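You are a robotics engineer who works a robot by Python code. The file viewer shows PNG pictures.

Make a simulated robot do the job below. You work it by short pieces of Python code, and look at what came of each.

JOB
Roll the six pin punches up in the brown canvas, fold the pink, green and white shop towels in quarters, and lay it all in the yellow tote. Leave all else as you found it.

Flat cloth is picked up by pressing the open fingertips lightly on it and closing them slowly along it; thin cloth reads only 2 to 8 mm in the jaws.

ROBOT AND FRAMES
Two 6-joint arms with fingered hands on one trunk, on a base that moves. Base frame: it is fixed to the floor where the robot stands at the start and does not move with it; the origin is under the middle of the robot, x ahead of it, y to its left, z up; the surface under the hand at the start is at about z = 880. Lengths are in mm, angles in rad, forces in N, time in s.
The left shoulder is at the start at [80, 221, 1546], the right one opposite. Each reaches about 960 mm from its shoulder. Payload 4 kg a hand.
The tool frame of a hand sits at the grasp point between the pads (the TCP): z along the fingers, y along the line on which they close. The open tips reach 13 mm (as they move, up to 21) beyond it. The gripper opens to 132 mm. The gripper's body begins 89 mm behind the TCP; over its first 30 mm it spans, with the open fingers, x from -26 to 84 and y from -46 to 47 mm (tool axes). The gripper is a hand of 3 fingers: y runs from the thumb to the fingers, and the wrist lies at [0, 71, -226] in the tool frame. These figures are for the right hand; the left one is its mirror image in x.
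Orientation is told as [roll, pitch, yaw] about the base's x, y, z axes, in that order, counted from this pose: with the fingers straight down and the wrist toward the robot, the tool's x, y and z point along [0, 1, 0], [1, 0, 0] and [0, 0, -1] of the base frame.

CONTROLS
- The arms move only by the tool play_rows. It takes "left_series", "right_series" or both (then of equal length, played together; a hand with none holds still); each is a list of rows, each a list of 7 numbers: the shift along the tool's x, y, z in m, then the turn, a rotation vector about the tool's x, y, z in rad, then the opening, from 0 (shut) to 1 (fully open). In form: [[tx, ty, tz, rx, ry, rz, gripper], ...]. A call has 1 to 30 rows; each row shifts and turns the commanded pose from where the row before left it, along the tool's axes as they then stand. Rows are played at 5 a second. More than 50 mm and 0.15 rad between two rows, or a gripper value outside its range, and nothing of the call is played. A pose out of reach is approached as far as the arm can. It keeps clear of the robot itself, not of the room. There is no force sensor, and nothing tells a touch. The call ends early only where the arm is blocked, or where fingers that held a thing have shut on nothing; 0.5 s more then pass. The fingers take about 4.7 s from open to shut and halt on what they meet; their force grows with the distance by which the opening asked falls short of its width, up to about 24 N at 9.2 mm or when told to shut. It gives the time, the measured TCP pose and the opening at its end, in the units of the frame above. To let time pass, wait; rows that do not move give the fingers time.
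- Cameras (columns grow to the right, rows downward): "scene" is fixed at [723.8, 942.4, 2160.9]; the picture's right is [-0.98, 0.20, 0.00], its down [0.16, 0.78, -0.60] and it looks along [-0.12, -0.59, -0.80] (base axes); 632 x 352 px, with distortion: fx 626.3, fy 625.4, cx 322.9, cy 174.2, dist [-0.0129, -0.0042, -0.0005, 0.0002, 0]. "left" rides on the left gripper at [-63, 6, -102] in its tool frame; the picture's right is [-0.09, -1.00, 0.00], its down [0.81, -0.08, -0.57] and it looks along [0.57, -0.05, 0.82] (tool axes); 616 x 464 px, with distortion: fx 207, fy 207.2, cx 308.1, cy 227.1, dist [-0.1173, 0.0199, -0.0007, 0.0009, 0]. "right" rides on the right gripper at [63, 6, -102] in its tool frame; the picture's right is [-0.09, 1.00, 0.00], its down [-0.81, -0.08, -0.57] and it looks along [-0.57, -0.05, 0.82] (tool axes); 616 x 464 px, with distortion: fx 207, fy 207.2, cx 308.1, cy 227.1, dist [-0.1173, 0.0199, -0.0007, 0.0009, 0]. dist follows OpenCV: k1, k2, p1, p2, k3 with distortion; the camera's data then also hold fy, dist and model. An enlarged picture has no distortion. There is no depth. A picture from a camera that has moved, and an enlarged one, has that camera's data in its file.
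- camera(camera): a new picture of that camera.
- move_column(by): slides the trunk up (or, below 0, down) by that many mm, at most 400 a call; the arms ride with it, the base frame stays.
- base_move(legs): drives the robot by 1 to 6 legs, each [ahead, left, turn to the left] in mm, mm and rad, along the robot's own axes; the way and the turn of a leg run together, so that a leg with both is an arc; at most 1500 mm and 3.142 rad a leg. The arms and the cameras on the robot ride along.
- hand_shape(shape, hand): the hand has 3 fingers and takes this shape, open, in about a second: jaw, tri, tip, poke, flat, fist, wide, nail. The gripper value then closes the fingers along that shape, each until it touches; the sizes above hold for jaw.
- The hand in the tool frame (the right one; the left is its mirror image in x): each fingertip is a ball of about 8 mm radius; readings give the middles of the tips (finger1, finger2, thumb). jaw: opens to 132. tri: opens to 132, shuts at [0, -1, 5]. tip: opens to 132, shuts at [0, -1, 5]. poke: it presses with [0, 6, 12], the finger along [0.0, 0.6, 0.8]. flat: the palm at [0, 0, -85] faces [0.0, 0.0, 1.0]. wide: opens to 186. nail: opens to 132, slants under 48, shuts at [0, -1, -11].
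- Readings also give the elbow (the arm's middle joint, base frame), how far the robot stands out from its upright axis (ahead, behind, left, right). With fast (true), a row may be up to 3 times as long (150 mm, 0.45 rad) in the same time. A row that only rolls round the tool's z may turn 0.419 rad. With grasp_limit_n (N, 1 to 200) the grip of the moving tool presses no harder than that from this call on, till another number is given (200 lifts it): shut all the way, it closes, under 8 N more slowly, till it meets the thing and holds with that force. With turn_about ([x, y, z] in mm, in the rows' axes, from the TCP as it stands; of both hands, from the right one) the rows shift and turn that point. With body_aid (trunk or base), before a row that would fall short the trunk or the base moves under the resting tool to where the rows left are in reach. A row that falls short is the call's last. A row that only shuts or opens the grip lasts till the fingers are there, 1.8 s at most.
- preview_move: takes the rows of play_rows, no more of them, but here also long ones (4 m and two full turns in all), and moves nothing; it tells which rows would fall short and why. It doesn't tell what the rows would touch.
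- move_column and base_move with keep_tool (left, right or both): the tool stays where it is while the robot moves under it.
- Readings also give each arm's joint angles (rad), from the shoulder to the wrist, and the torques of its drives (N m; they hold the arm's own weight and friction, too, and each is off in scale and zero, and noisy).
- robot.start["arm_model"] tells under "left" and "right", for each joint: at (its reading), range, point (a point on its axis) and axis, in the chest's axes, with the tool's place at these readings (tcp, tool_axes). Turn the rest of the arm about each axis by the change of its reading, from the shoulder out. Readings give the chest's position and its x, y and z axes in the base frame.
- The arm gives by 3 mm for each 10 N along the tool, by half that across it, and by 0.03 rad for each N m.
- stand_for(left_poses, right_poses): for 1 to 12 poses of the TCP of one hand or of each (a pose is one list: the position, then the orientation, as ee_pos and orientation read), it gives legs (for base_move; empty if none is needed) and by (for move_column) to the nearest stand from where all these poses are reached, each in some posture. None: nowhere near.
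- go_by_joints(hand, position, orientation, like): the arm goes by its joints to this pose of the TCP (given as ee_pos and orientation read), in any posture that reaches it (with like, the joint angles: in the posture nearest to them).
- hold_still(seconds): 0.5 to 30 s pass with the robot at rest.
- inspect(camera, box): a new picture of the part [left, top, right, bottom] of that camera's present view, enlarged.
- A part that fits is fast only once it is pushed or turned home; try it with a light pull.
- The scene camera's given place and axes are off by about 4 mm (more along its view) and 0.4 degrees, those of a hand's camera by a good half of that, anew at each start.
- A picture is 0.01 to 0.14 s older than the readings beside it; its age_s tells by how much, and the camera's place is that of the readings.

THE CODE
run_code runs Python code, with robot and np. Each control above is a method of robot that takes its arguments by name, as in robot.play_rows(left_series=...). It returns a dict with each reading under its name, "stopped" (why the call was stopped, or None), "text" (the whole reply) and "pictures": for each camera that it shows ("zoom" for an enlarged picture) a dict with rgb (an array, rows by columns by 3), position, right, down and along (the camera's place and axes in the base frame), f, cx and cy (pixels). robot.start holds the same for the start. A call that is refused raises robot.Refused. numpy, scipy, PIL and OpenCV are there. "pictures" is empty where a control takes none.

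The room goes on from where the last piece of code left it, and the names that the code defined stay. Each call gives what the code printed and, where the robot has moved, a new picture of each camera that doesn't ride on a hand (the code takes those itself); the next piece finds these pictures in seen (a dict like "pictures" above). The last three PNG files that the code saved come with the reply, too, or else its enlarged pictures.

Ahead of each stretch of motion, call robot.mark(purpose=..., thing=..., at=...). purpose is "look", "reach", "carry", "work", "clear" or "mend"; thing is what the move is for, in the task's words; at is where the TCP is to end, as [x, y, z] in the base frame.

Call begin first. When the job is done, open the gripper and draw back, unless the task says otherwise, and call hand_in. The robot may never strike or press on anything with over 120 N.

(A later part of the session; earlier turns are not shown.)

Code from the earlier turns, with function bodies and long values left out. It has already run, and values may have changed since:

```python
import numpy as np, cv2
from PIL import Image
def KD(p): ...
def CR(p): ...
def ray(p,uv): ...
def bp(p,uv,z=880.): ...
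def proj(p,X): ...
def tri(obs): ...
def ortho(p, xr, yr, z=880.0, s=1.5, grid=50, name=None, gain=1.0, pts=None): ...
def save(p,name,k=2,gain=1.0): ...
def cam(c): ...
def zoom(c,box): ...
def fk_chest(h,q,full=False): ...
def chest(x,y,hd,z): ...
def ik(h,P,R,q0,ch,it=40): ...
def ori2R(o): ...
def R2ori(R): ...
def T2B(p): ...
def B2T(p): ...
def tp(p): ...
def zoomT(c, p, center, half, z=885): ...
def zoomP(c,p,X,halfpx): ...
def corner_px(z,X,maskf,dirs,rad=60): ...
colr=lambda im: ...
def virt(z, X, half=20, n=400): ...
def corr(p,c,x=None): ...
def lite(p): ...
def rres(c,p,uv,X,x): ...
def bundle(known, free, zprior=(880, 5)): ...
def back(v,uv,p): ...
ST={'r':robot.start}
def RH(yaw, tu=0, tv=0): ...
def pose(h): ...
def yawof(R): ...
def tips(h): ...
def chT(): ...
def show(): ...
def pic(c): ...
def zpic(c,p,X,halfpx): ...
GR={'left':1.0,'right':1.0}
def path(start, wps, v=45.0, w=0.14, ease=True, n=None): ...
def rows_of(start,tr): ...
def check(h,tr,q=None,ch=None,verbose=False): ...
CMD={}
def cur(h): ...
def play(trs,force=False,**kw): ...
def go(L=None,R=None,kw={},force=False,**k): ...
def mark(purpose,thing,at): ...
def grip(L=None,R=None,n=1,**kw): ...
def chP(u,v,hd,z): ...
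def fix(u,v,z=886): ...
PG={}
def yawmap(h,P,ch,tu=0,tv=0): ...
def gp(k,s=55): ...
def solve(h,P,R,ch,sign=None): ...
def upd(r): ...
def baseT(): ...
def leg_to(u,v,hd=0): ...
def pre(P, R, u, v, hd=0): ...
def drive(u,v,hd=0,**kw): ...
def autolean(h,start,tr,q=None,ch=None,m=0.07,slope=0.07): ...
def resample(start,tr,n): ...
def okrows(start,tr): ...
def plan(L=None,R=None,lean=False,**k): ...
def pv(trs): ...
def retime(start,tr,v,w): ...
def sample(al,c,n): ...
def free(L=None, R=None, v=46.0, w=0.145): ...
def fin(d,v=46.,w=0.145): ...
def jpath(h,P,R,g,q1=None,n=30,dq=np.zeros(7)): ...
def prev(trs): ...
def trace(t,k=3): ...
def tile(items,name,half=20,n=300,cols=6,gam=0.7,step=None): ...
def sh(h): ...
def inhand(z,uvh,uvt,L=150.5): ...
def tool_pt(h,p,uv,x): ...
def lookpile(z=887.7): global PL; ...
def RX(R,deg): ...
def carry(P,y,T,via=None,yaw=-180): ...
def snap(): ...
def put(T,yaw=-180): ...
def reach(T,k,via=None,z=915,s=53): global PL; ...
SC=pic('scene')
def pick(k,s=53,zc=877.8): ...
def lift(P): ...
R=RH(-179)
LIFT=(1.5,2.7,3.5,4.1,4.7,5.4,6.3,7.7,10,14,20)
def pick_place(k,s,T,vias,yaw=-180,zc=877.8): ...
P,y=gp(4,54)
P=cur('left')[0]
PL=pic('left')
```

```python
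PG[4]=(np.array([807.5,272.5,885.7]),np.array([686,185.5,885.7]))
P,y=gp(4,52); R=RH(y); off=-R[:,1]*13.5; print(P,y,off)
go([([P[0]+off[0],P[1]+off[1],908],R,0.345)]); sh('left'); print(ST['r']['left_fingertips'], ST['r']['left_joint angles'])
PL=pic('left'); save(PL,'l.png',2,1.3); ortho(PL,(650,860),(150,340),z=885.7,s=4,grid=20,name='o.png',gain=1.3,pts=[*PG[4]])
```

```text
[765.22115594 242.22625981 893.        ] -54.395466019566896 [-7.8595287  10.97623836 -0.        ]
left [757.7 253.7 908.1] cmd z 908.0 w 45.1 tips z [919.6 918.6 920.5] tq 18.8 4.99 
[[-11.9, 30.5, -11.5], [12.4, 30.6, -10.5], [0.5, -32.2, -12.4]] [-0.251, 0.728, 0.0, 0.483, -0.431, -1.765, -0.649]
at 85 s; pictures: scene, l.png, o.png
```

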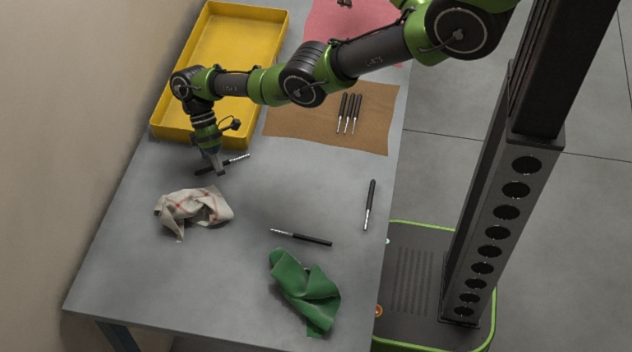

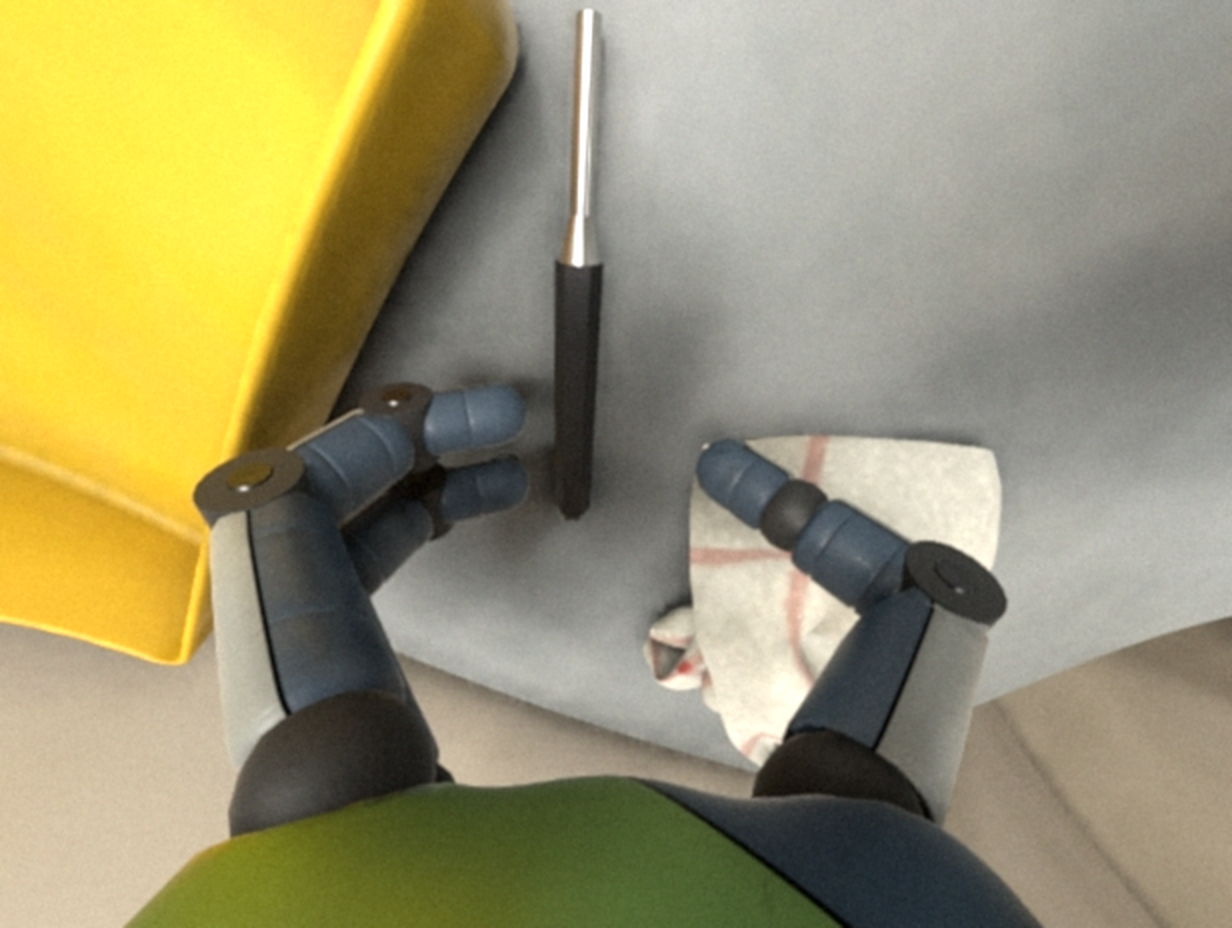

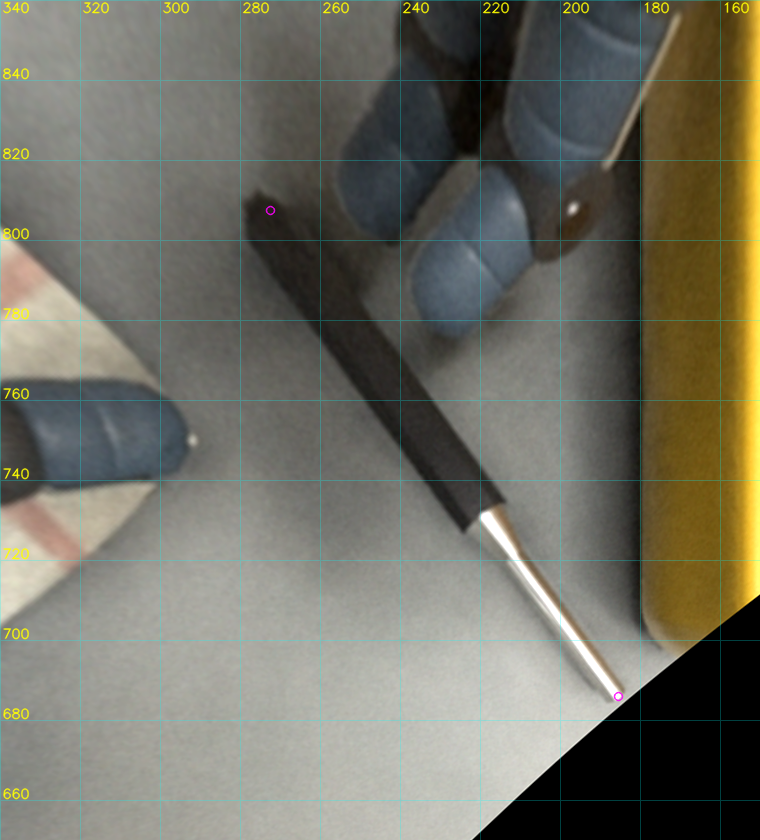

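```python
kn=tool_pt('left',PL,(194/2,495/2),-23); Pc,Rc=pose('left'); kv=(Pc+Rc@kn)[1]; print(kn,kv)
def pick_place(P,y,T,vias,yaw=-180,g=0.18):
    R=RH(y); T=np.array(T,float)
    down=path(cur('left'),[(P+[0,0,13],R,g,20),(P,R,g,7)])
    up=[(P+[0,0,d],R,0) for d in LIFT]
    tr=up+path(up[-1],[(np.array(v[:3],float),RH(v[3]),0,44) for v in vias]+[(T+[0,0,7],RH(yaw),0,25),(T,RH(yaw),0,7)])
    c=check('left',down+tr); print(len(tr),c); assert prev({'left':down}) and len(tr)<=30
    rows=rows_of((P,R),tr)
    play({'left':down},force=True); sh('left')
    if pose('left')[0][2]>P[2]+2.5: return False
    r=upd(robot.play_rows(left_series=[[0,0,0,0,0,0,0.]],grasp_limit_n=5)); GR['left']=0; sh('left')
    if r['left_grip_width']>13: r=upd(robot.play_rows(left_series=[[0,0,0,0,0,0,0.]])); sh('left')
    if not 7<r['left_grip_width']<14: return False
    mark('carry','pin punch',T)
    r=upd(robot.play_rows(left_series=rows))
    if r['stopped']: CMD.pop('left'); sh('left'); return False
    CMD['left']=(T,RH(yaw)); sh('left')
    mark('clear','pin punch',T+[0,0,30]); grip(L=0.15); return True
if kv>182.5:
    Pg=np.array([P[0]+off[0],P[1]+off[1],878.0]); mark('reach','pin punch',Pg)
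    ok=pick_place(Pg,y,[467,-28,894.5],[(725,262,908,-70),(610,195,914,-118),(490,5,912,-170)],g=0.345)
    zz=lookpile(890)
```

```text
[-23.   62.5 -61.3] 189.39753884839342
29 {'err': np.float64(1656.0), 'jump': np.float64(3.56), 'margin': np.float64(0.0), 'q': array([-1.38,  2.16,  0.  ,  0.03, -1.03, -1.71,  3.  ])}
left hand would fall short: row 1, 2 (row 1: the arm is stretched; short by 7.0 mm and 0.0 rad; the last pose is in reach with the trunk moved by -50.0 mm; with body_aid the robot looks for a place from which the rows are in reach)
left fingertips at the last pose, as now bent (base frame): [[792.0, -87.0, 889.0], [815.0, -81.0, 888.0], [789.0, -23.0, 890.0]]
Traceback (most recent call last):
  File "code40", line 22, in <module>
    ok=pick_place(Pg,y,[467,-28,894.5],[(725,262,908,-70),(610,195,914,-118),(490,5,912,-170)],g=0.345)
  File "code40", line 8, in pick_place
    c=check('left',down+tr); print(len(tr),c); assert prev({'left':down}) and len(tr)<=30
                                                      ^^^^^^^^^^^^^^^^^^^^^^^^^^^^^^^^^^^
AssertionError
at 85 s; pictures: scene
```

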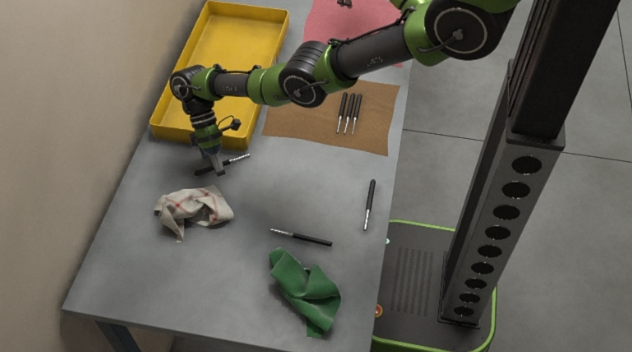

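```python
r=upd(robot.move_column(by=-45,keep_tool='left')); CMD.clear(); show()
ok=pick_place(Pg,y,[467,-28,894.5],[(725,262,908,-70),(610,195,914,-118),(490,5,912,-170)],g=0.345)
zz=lookpile(890)
```

```text
left [756.7 253.5 908.3] yaw -54.5 z [ 0.  0. -1.] w 45.1 q [-0.25  0.63  0.    0.81 -0.46 -1.96 -0.75]
right [ 511.7 -336.3  975.3] yaw 79.5 z [-0.    0.01 -1.  ] w 53.3 q [ 0.52 -0.08  0.    1.99 -0.64 -1.62 -2.05]
t 87.0 base [150. 128.] -0.01 chest z 1501.0 stopped None
29 {'err': np.float64(0.0), 'jump': np.float64(0.21), 'margin': np.float64(0.07), 'q': array([-1.14,  0.07,  0.  ,  1.58, -0.64, -1.37, -1.95])}
left [757.8 252.9 878.7] cmd z 878.0 w 45.4 tips z [890.1 889.2 891.2] tq 17.71 4.6 
left [757.8 252.5 878. ] cmd z 878.0 w 9.9 tips z [889.1 889.3 890.5] tq 17.34 5.23 
left [467.4 -28.1 895. ] cmd z 894.5 w 7.5 tips z [905.8 905.9 908.4] tq 9.72 7.14
at 97 s; pictures: scene, z.png, o.png
```

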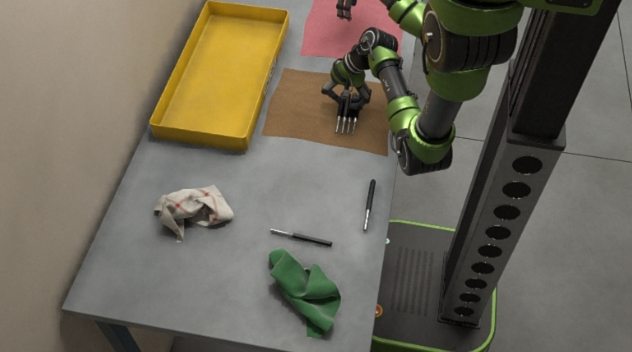

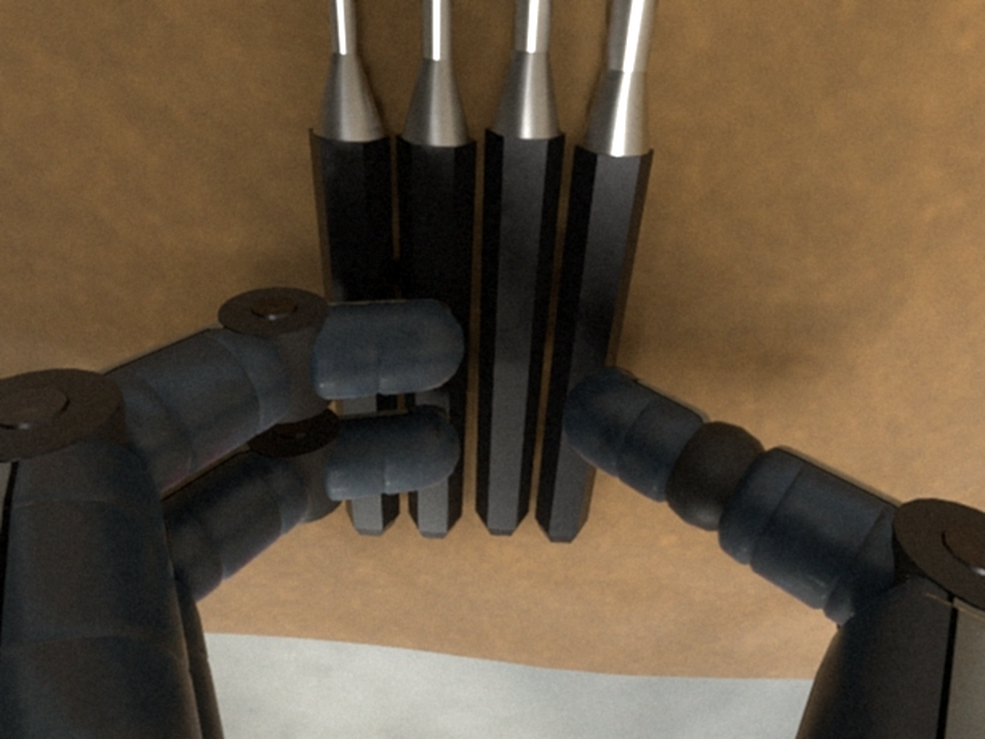

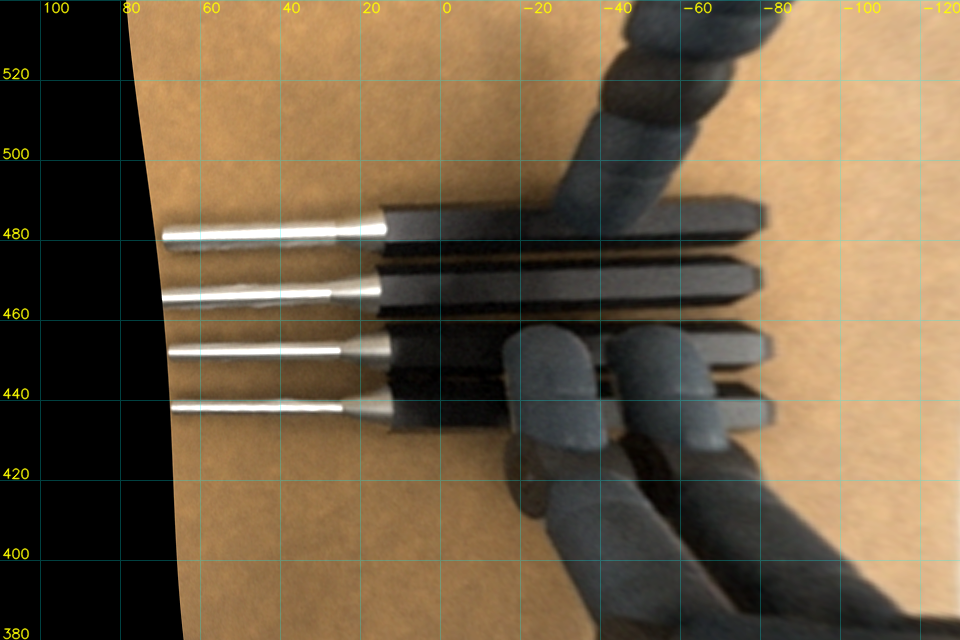

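```python
T=cur('left')[0]
PG[2]=(PG[2][0]+[0.3,1.2,0],PG[2][1]+[0.3,1.2,0])
reach(T,2,via=[480,200,950],z=925,s=58)
```

```text
left [485.1 406.9 924.9] cmd z 925.0 w 23.4 tips z [935.7 936.  937. ] tq 2.04 6.21
at 100 s; pictures: scene, l.png, o.png
```

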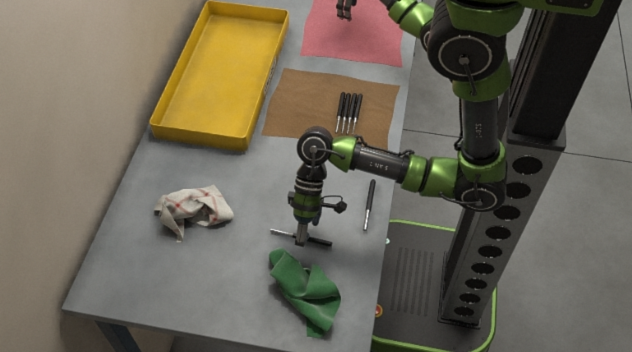

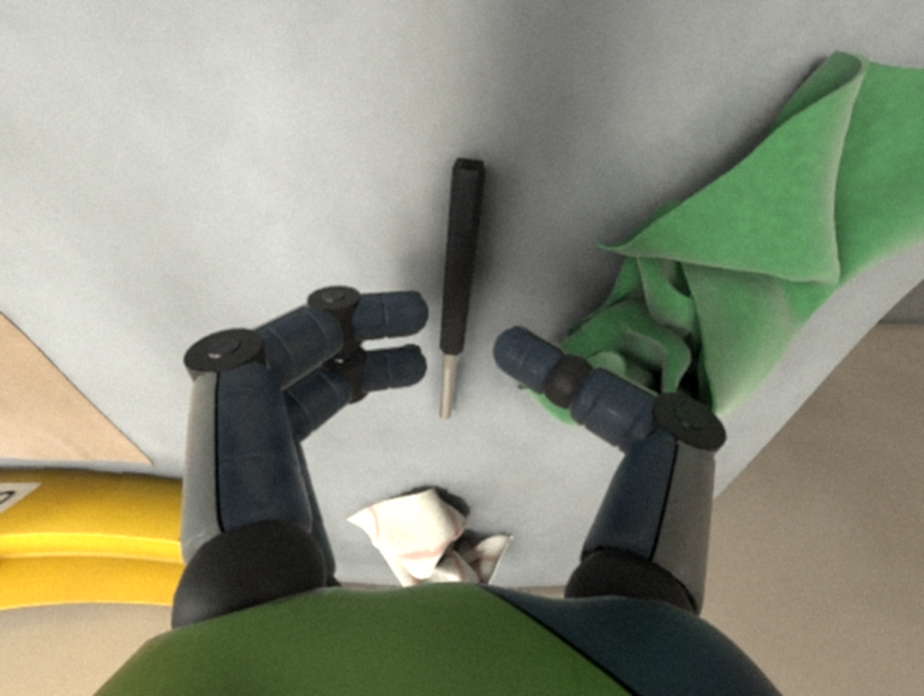

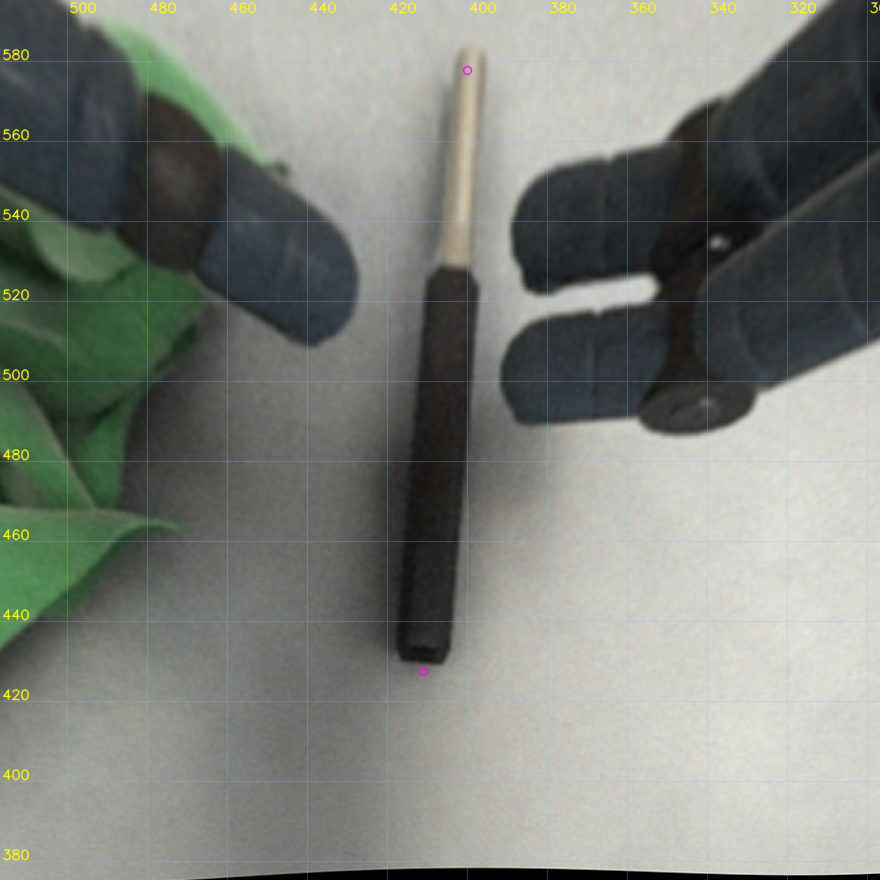

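```python
def pick_place(P,y,T,vias,yaw=-180,g=0.18):
    R=RH(y); T=np.array(T,float)
    down=path(cur('left'),[(P+[0,0,13],R,g,20),(P,R,g,7)])
    up=[(P+[0,0,d],R,0) for d in LIFT]
    tr=up+path(up[-1],[(np.array(v[:3],float),RH(v[3]),0,44) for v in vias]+[(T+[0,0,7],RH(yaw),0,25),(T,RH(yaw),0,5)])
    c=check('left',down+tr); print(len(tr),c); assert c['err']<2 and len(tr)<=30
    rows=rows_of((P,R),tr)
    play({'left':down},force=True); sh('left')
    if pose('left')[0][2]>P[2]+2.5: return False
    r=upd(robot.play_rows(left_series=[[0,0,0,0,0,0,0.]],grasp_limit_n=5)); GR['left']=0; sh('left')
    if not 7<r['left_grip_width']<14: return False
    mark('carry','pin punch',T)
    r=upd(robot.play_rows(left_series=rows))
    if r['stopped']: CMD.pop('left'); sh('left'); return False
    CMD['left']=(T,RH(yaw)); sh('left'); return True
PG[2]=(np.array([430.5,411.3,885.7]),np.array([581,399,885.7]))
P,y=gp(2,59); P[2]=877.8
ok=pick_place(P,y,[466.5,-10,896.3],[(487,370,908,-100),(480,200,914,-138),(468,30,913,-174)],yaw=-178.5)
zz=lookpile(899.7)
```

```text
25 {'err': np.float64(0.0), 'jump': np.float64(0.16), 'margin': np.float64(0.34), 'q': array([-1.12,  0.04,  0.  ,  1.63, -0.64, -1.38, -1.95])}
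left [489.4 406.2 878.5] cmd z 877.8 w 23.5 tips z [889.3 889.6 890.7] tq 1.11 5.6 
left [489.2 406.2 878.1] cmd z 877.8 w 9.8 tips z [889.2 888.8 891.5] tq 1.26 5.7 
left [466.4 -10.2 897.4] cmd z 896.3 w 6.2 tips z [909.1 908.5 909.8] tq 9.87 6.83
at 108 s; pictures: scene, z.png, o.png
```

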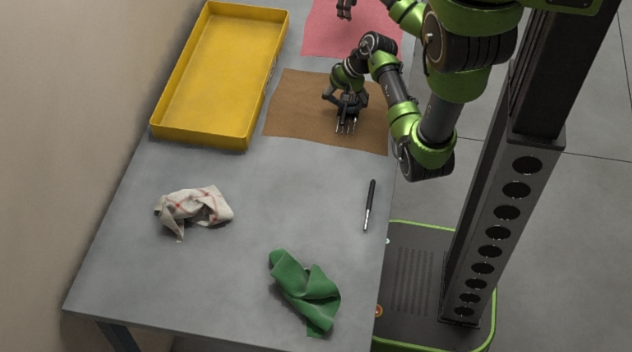

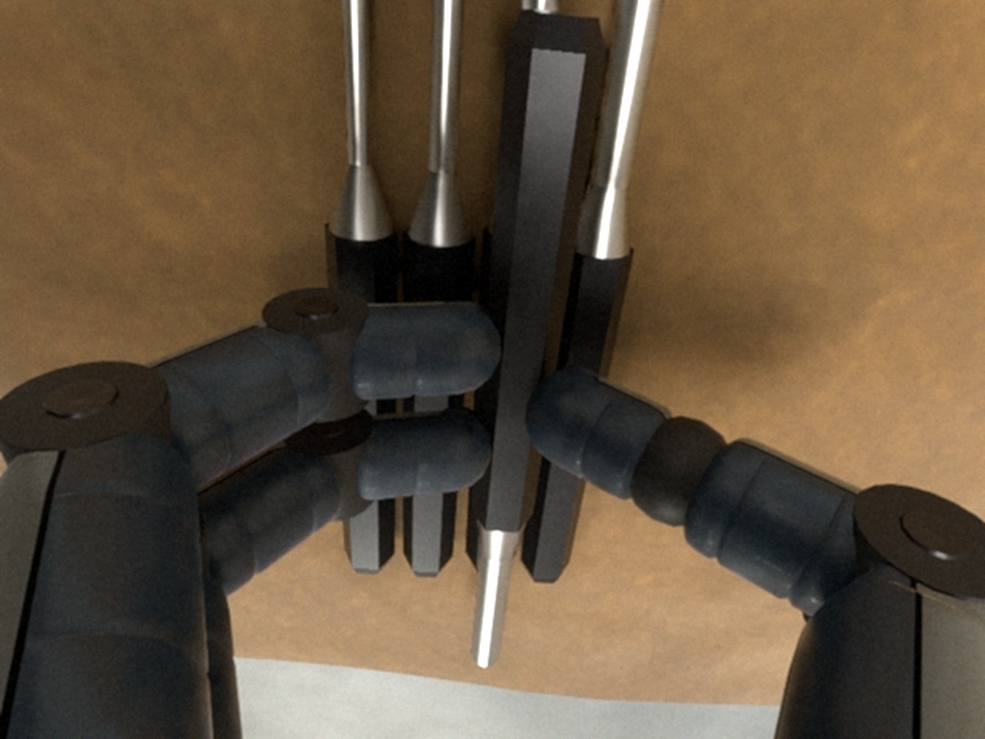

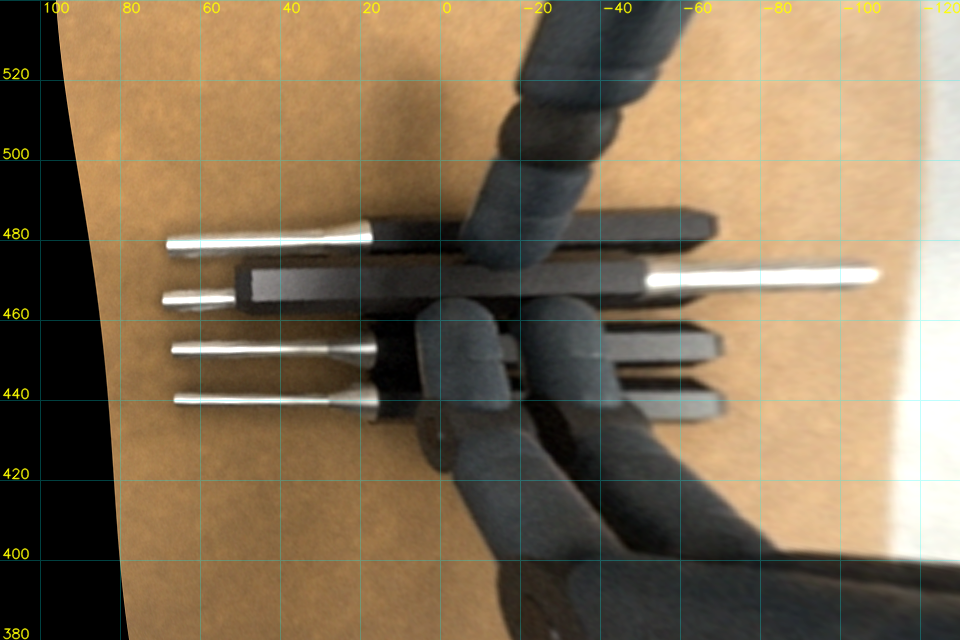

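```python
T=np.array([465.5,-10,894.6]); go([(T,RH(-178.5),0,6)]); sh('left')
mark('clear','pin punch',T+[0,0,30]); grip(L=0.15)
zz=lookpile(899.7)
PG[1]=(PG[1][0]+[0,1.2,0],PG[1][1]+[0,1.2,0]); P,y=gp(1,61); P[2]=878
print(P,y,solve('left',P,RH(y),chT()))
```

```text
left [466.2 -10.6 895.4] cmd z 894.6 w 6.2 tips z [907.1 906.5 907.8] tq 9.59 6.84 
[358.05948989 266.3527638  878.        ] -179.69923634803774 (np.float64(0.3930681143975796), array([-0.92170686, -0.75885189,  0.        ,  2.14569701, -0.64578403,
       -1.02982788, -1.9635029 ]))
at 110 s; pictures: scene, z.png, o.png
```

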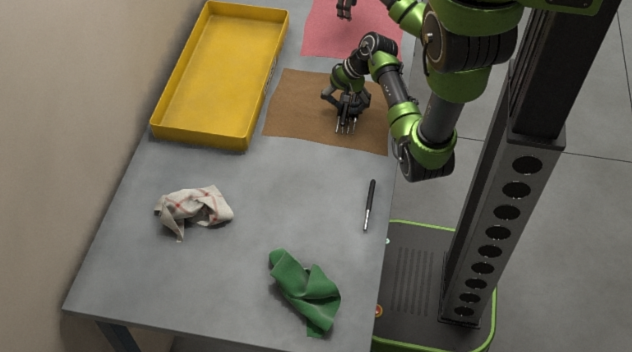

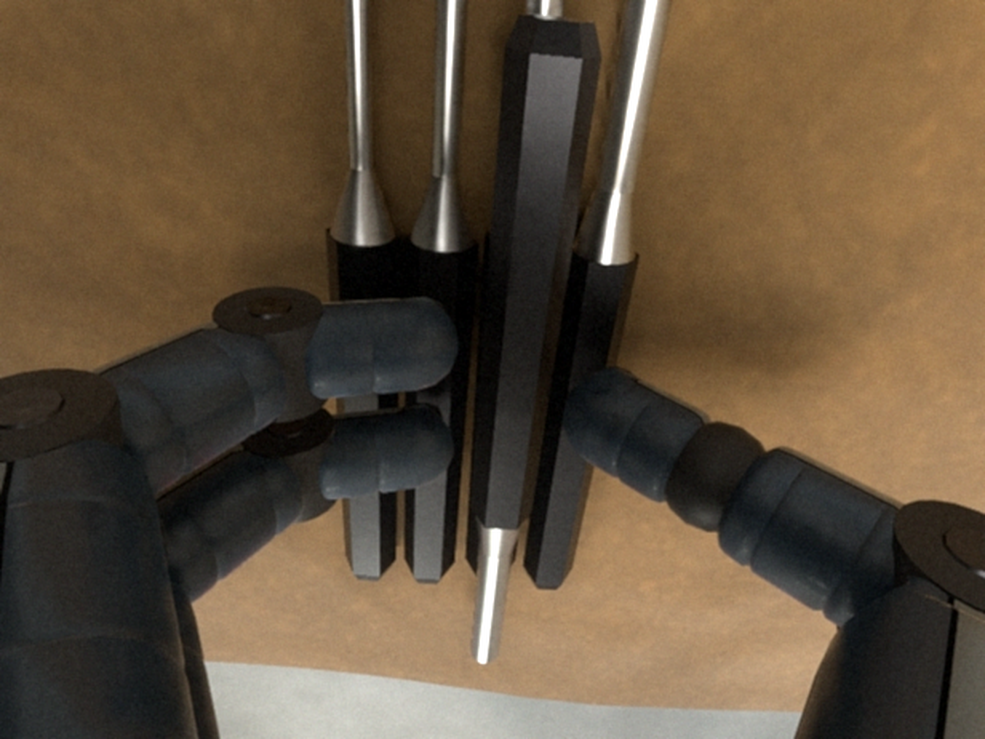

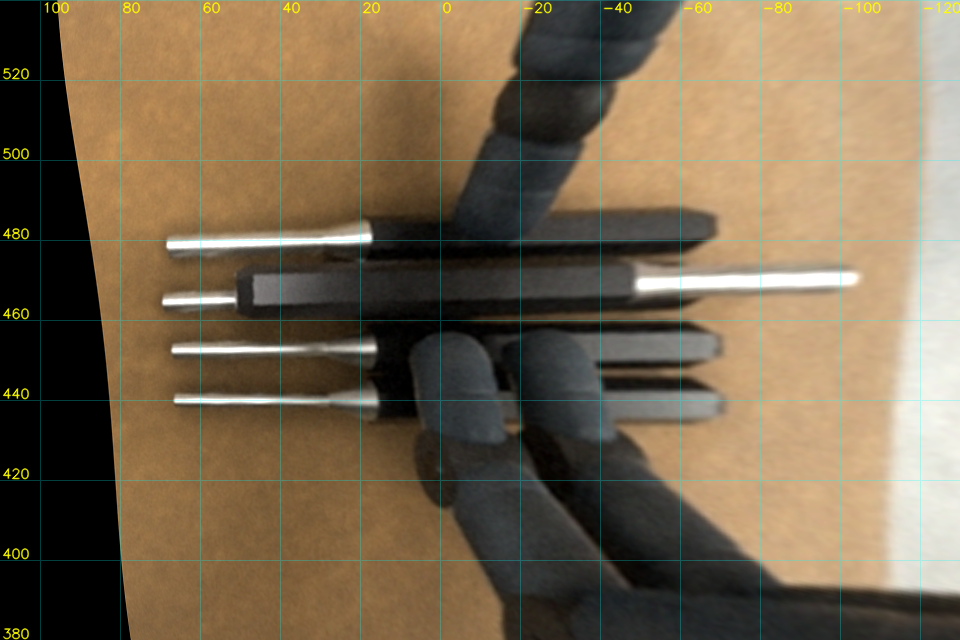

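```python
mark('reach','pin punch',P)
trs=free([(T+[0,0,20],None,0.18,20),(T+[-10,25,40],RH(-179),0.18),([380,215,935],RH(y),0.18),([P[0],P[1],912],RH(y),0.18)])
if prev(trs):
    play(trs); sh('left')
    PL=pic('left'); save(PL,'l.png',1.5,1.3); ortho(PL,(P[0]-70,P[0]+70),(P[1]-110,P[1]+110),z=885.7,s=4,grid=20,name='o.png',pts=[*PG[1]],gain=1.3)
```

```text
left [358.  266.8 912.3] cmd z 912.0 w 23.4 tips z [922.  923.  924.9] tq -5.54 6.28
at 113 s; pictures: scene, l.png, o.png
```

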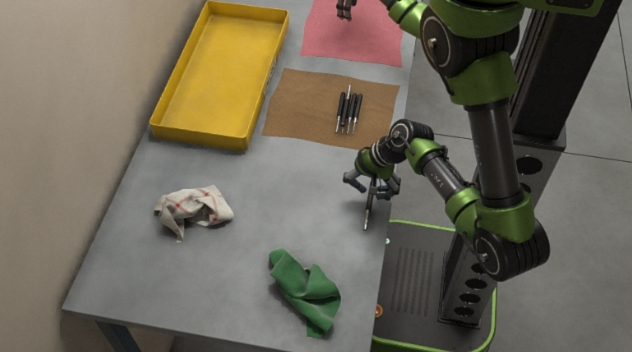

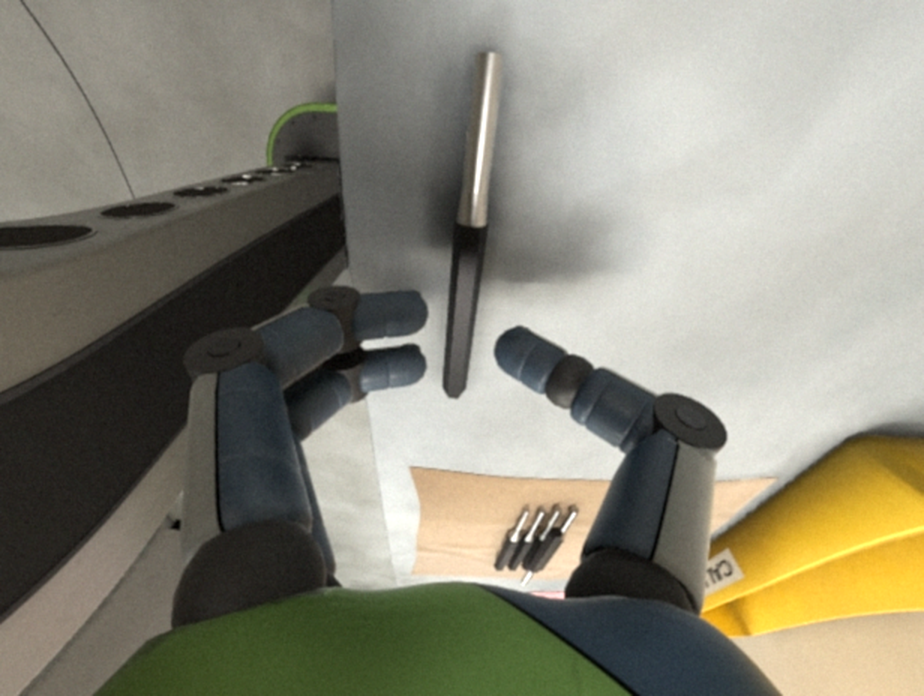

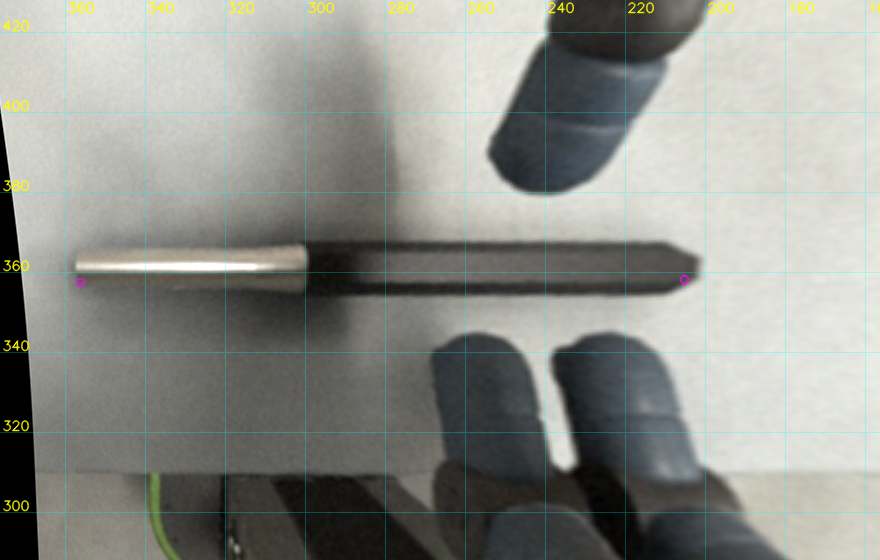

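```python
PG[1]=(np.array([361,206.5,885.7]),np.array([361,357,885.7]))
P,y=gp(1,65); P[2]=877.8
ok=pick_place(P,y,[449.7,-22,903.6],[(366,245,912,-180),(420,130,922,-180),(446,10,921,-180)],yaw=-179.7)
zz=lookpile(908)
```

```text
21 {'err': np.float64(0.0), 'jump': np.float64(0.16), 'margin': np.float64(0.34), 'q': array([-1.17,  0.04,  0.  ,  1.64, -0.64, -1.42, -1.94])}
left [360.8 272.2 878.6] cmd z 877.8 w 23.4 tips z [888.3 889.3 891.2] tq -5.15 5.54 
left [360.6 271.7 878.3] cmd z 877.8 w 9.4 tips z [889.4 890.  890.5] tq -5.78 5.93 
left [449.6 -22.3 904.7] cmd z 903.6 w 6.1 tips z [915.6 915.5 916.4] tq 10.14 6.97
at 119 s; pictures: scene, z.png, o.png
```

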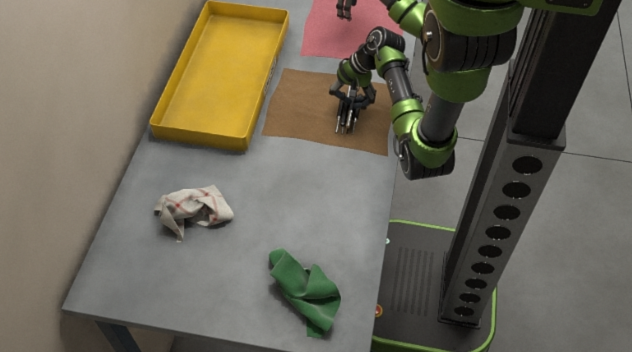

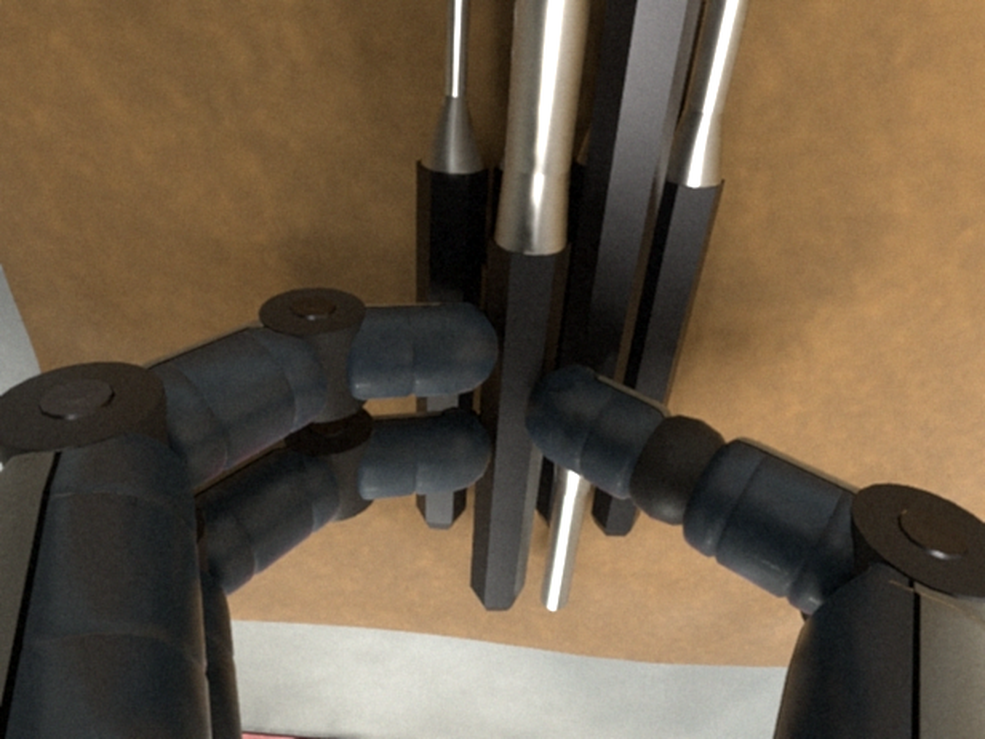

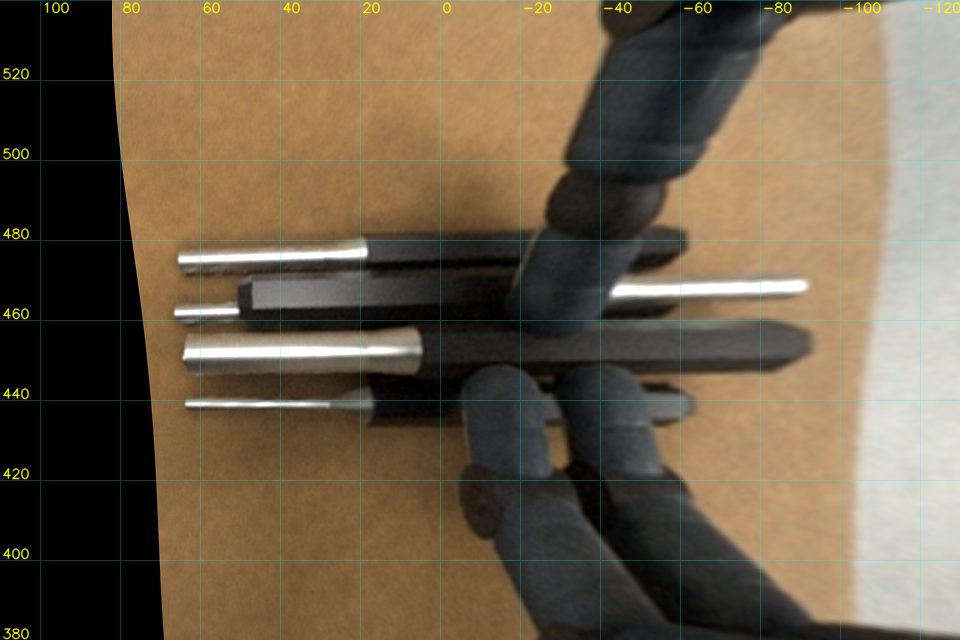

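```python
T=np.array([449.2,-22,902.8]); go([(T,None,0,6)])
mark('clear','pin punch',[400,30,960]); grip(L=0.125)
go([(T+[0,0,20],None,0.14,20),([420,20,960],RH(-180),0.3,35)]); sh('left')
PL=pic('left'); zz=zpic('left',PL,[460,-17,893],130); save(zz,'z.png',1.6,1.4); ortho(PL,(300,700),(-200,160),z=882,s=2.2,name='o.png',gain=1.2)
```

```text
left [420.3  20.4 960.8] cmd z 960.0 w 38.7 tips z [970.4 970.5 972.4] tq 7.05 6.72
at 122 s; pictures: scene, z.png, o.png
```

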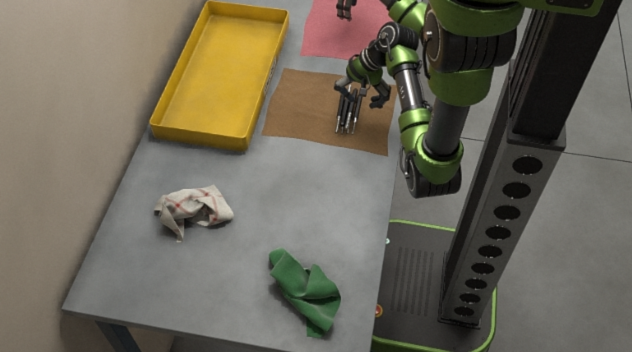

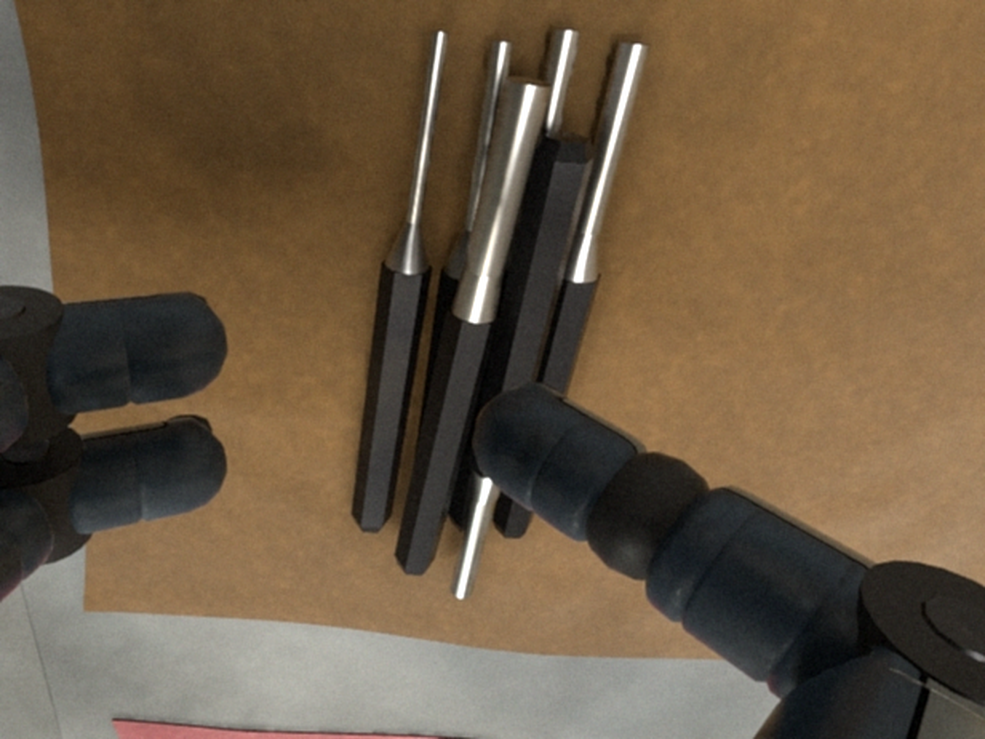

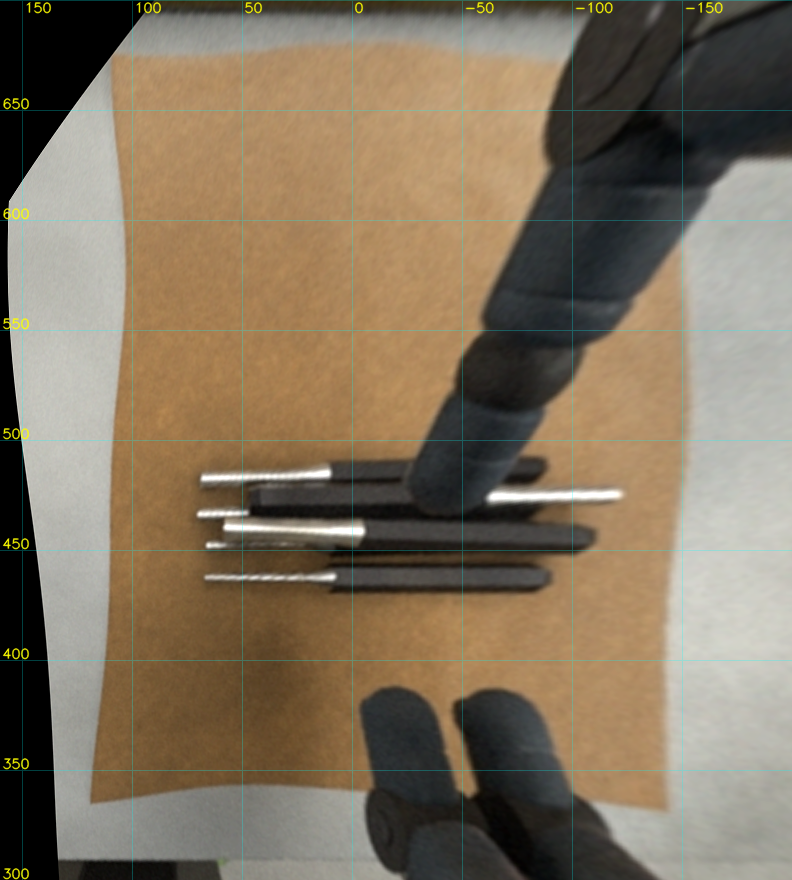

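```python
mark('reach','brown canvas',[350,63,895])
r=upd(robot.hand_shape(shape='jaw',hand='left')); GR['left']=1.0
drive(-10,-17,keep_tool='left'); show()
GW=0.27
trs=free([([355,63,925],RH(-180),GW)],[([400,-300,970],RH(125),0.33),([358,-120,940],RH(172),GW),([355,-97,925],RH(180),GW)])
for h in trs: print(check(h,trs[h]),len(trs[h]))
if prev(trs):
    play(trs,grasp_limit_n=200); sh('left'); sh('right')
    PL=pic('left'); PR=pic('right')
    ortho(PL,(280,520),(-60,160),z=882,s=3,grid=20,name='o.png',gain=1.2); ortho(PR,(280,520),(-200,20),z=882,s=3,grid=20,name='o2.png',gain=1.2)
    Image.fromarray(np.hstack([np.array(Image.open(f)) for f in('o.png','o2.png')])).save('oo.png')
```

```text
left [416.2  20.4 961.1] yaw -179.8 z [-0. -0. -1.] w 131.5 q [-0.58 -0.11  0.    1.98 -0.38 -1.28 -2.56]
right [ 353.4 -477.8  975.1] yaw 80.1 z [ 0.    0.01 -1.  ] w 53.3 q [ 0.52 -0.08  0.    1.99 -0.65 -1.62 -2.05]
t 128.3 base [-15. -19.] -0.003 chest z 1501.0 stopped None
{'err': np.float64(0.0), 'jump': np.float64(0.02), 'margin': np.float64(0.44), 'q': array([-0.56, -0.32,  0.  ,  2.05, -0.38, -1.14, -2.53])} 13
{'err': np.float64(0.0), 'jump': np.float64(0.1), 'margin': np.float64(0.41), 'q': array([-0.57, -0.31,  0.  ,  2.05, -0.39, -1.15, -2.51])} 13
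left [355.2  63.4 924.5] cmd z 925.0 w 35.0 tips z [919.5 919.6 921.5] tq 2.24 7.01 
right [354.8 -96.  924.4] cmd z 925.0 w 35.5 tips z [919.3 919.4 920.5] tq 1.68 7.0
at 132 s; pictures: scene, o.png, o2.png, oo.png
```

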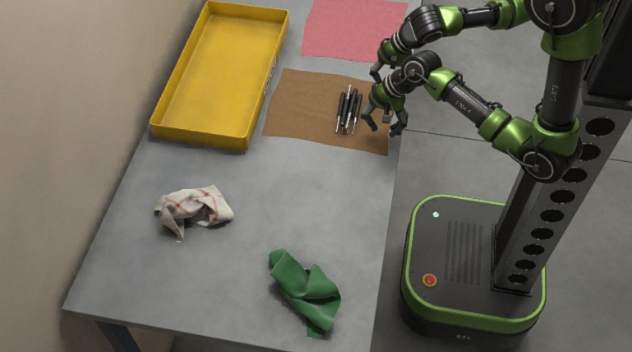

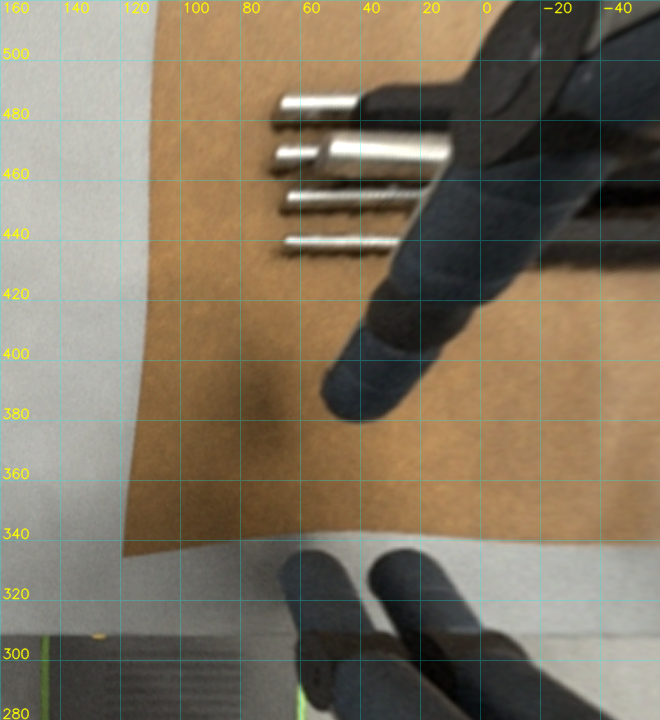

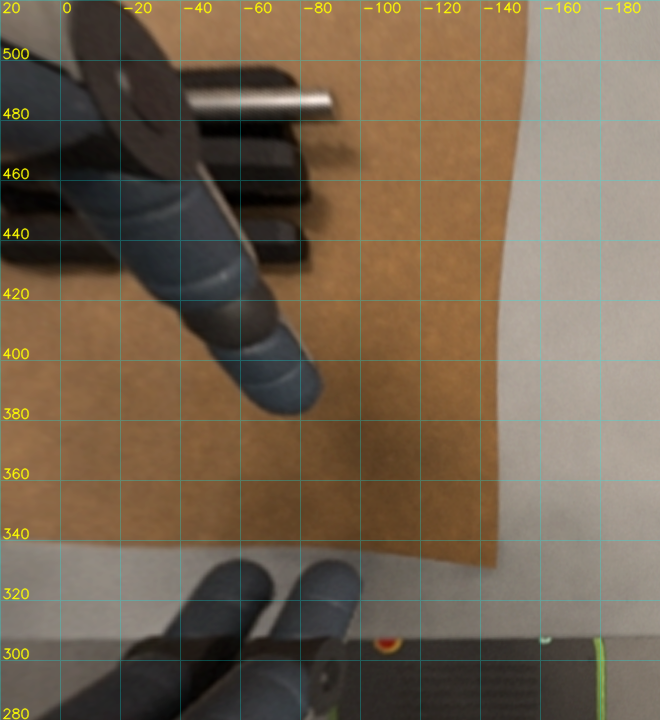

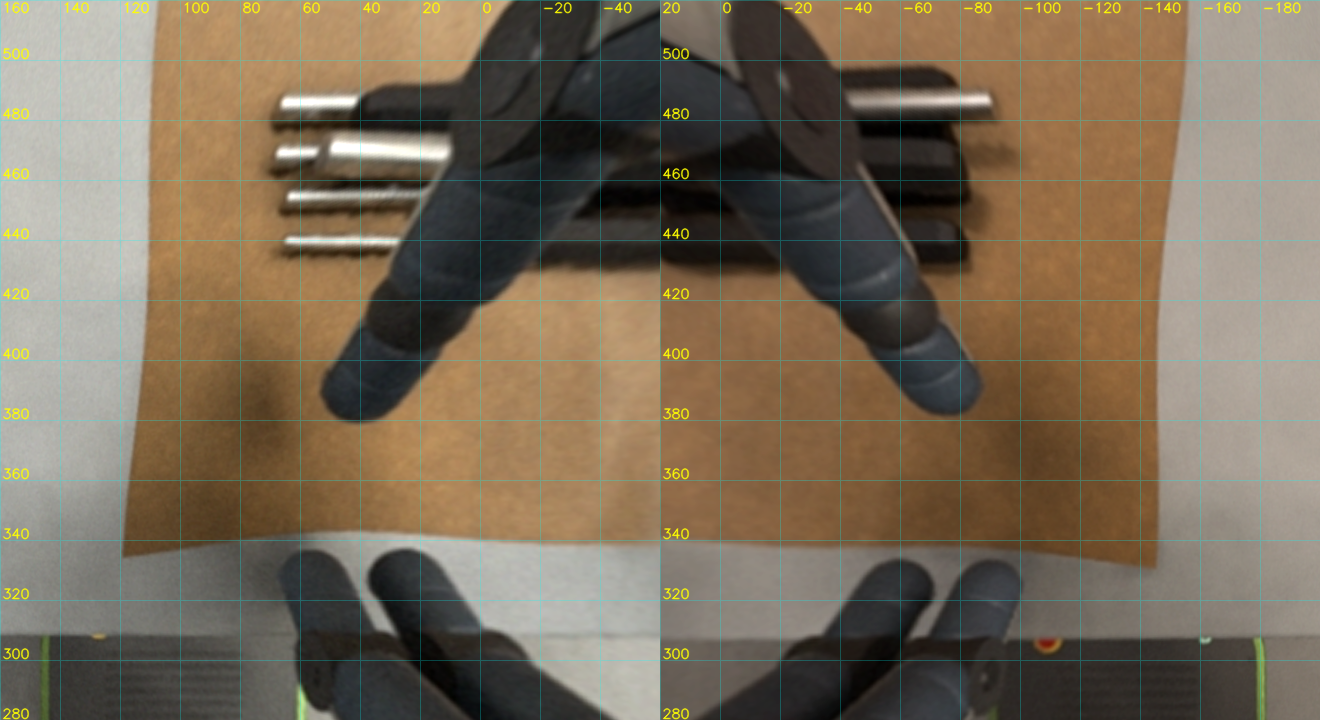

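```python
def snap2(name='z.png',half=85,X=None,gain=1.5,hands=('left','right')):
    ims=[]
    for h in hands:
        p=pic(h); z=zpic(h,p,pose(h)[0] if X is None else X,half); ims.append(np.clip(z['rgb']*gain,0,255).astype(np.uint8))
    Image.fromarray(np.hstack(ims)).resize((924*len(ims),696),Image.LANCZOS).save(name)
def snapS(X,half=53,name='s.png',gain=1.3,k=2):
    global SC
    SC=pic('scene'); z=zpic('scene',SC,X,half); save(z,name,k,gain); return z
def closing(h,w0,still='thumb',step=5.,dz=0):
    # rows that shut the jaw while one side stays where it is
    P,R,g=cur(h); ws=list(np.arange(w0-step,11,-step))+[0,0,0]; out=[]; sg={'thumb':-1,'fingers':1,None:0}[still]
    wv=w0
    for w in ws:
        wv=max(w,wv-5.6,0); d=R[:,1]*sg*(w0-wv)/2; d[2]=0
        out.append((P+d+[0,0,dz*(w0-wv)/w0],R,w/132.))
    return out
g=27/132
mark('reach','brown canvas',[357,63,893.5])
go([([357,63,905],None,g,15),([357,63,893.5],None,g,6)],[([352,-97,905],None,g,15),([352,-97,893.5],None,g,6)]); sh('left'); sh('right')
mark('work','brown canvas',[370,63,893.5])
play({h:closing(h,27) for h in('left','right')}); sh('left'); sh('right')
snap2(); snapS([370,-17,890])
```

```text
left [356.8  63.3 894.8] cmd z 893.5 w 27.0 tips z [889.1 889.1 890.7] tq 1.72 5.43 
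right [351.2 -96.4 894.4] cmd z 893.5 w 27.5 tips z [889.5 890.1 890.9] tq 1.25 6.39 
left [370.6  63.  893. ] cmd z 893.5 w 5.1 tips z [891.2 891.3 894.7] tq 3.22 6.47 
right [365.5 -95.8 893.9] cmd z 893.5 w 0.0 tips z [889.  888.7 892.1] tq 2.18 5.94
at 136 s; pictures: scene, z.png, s.png
```

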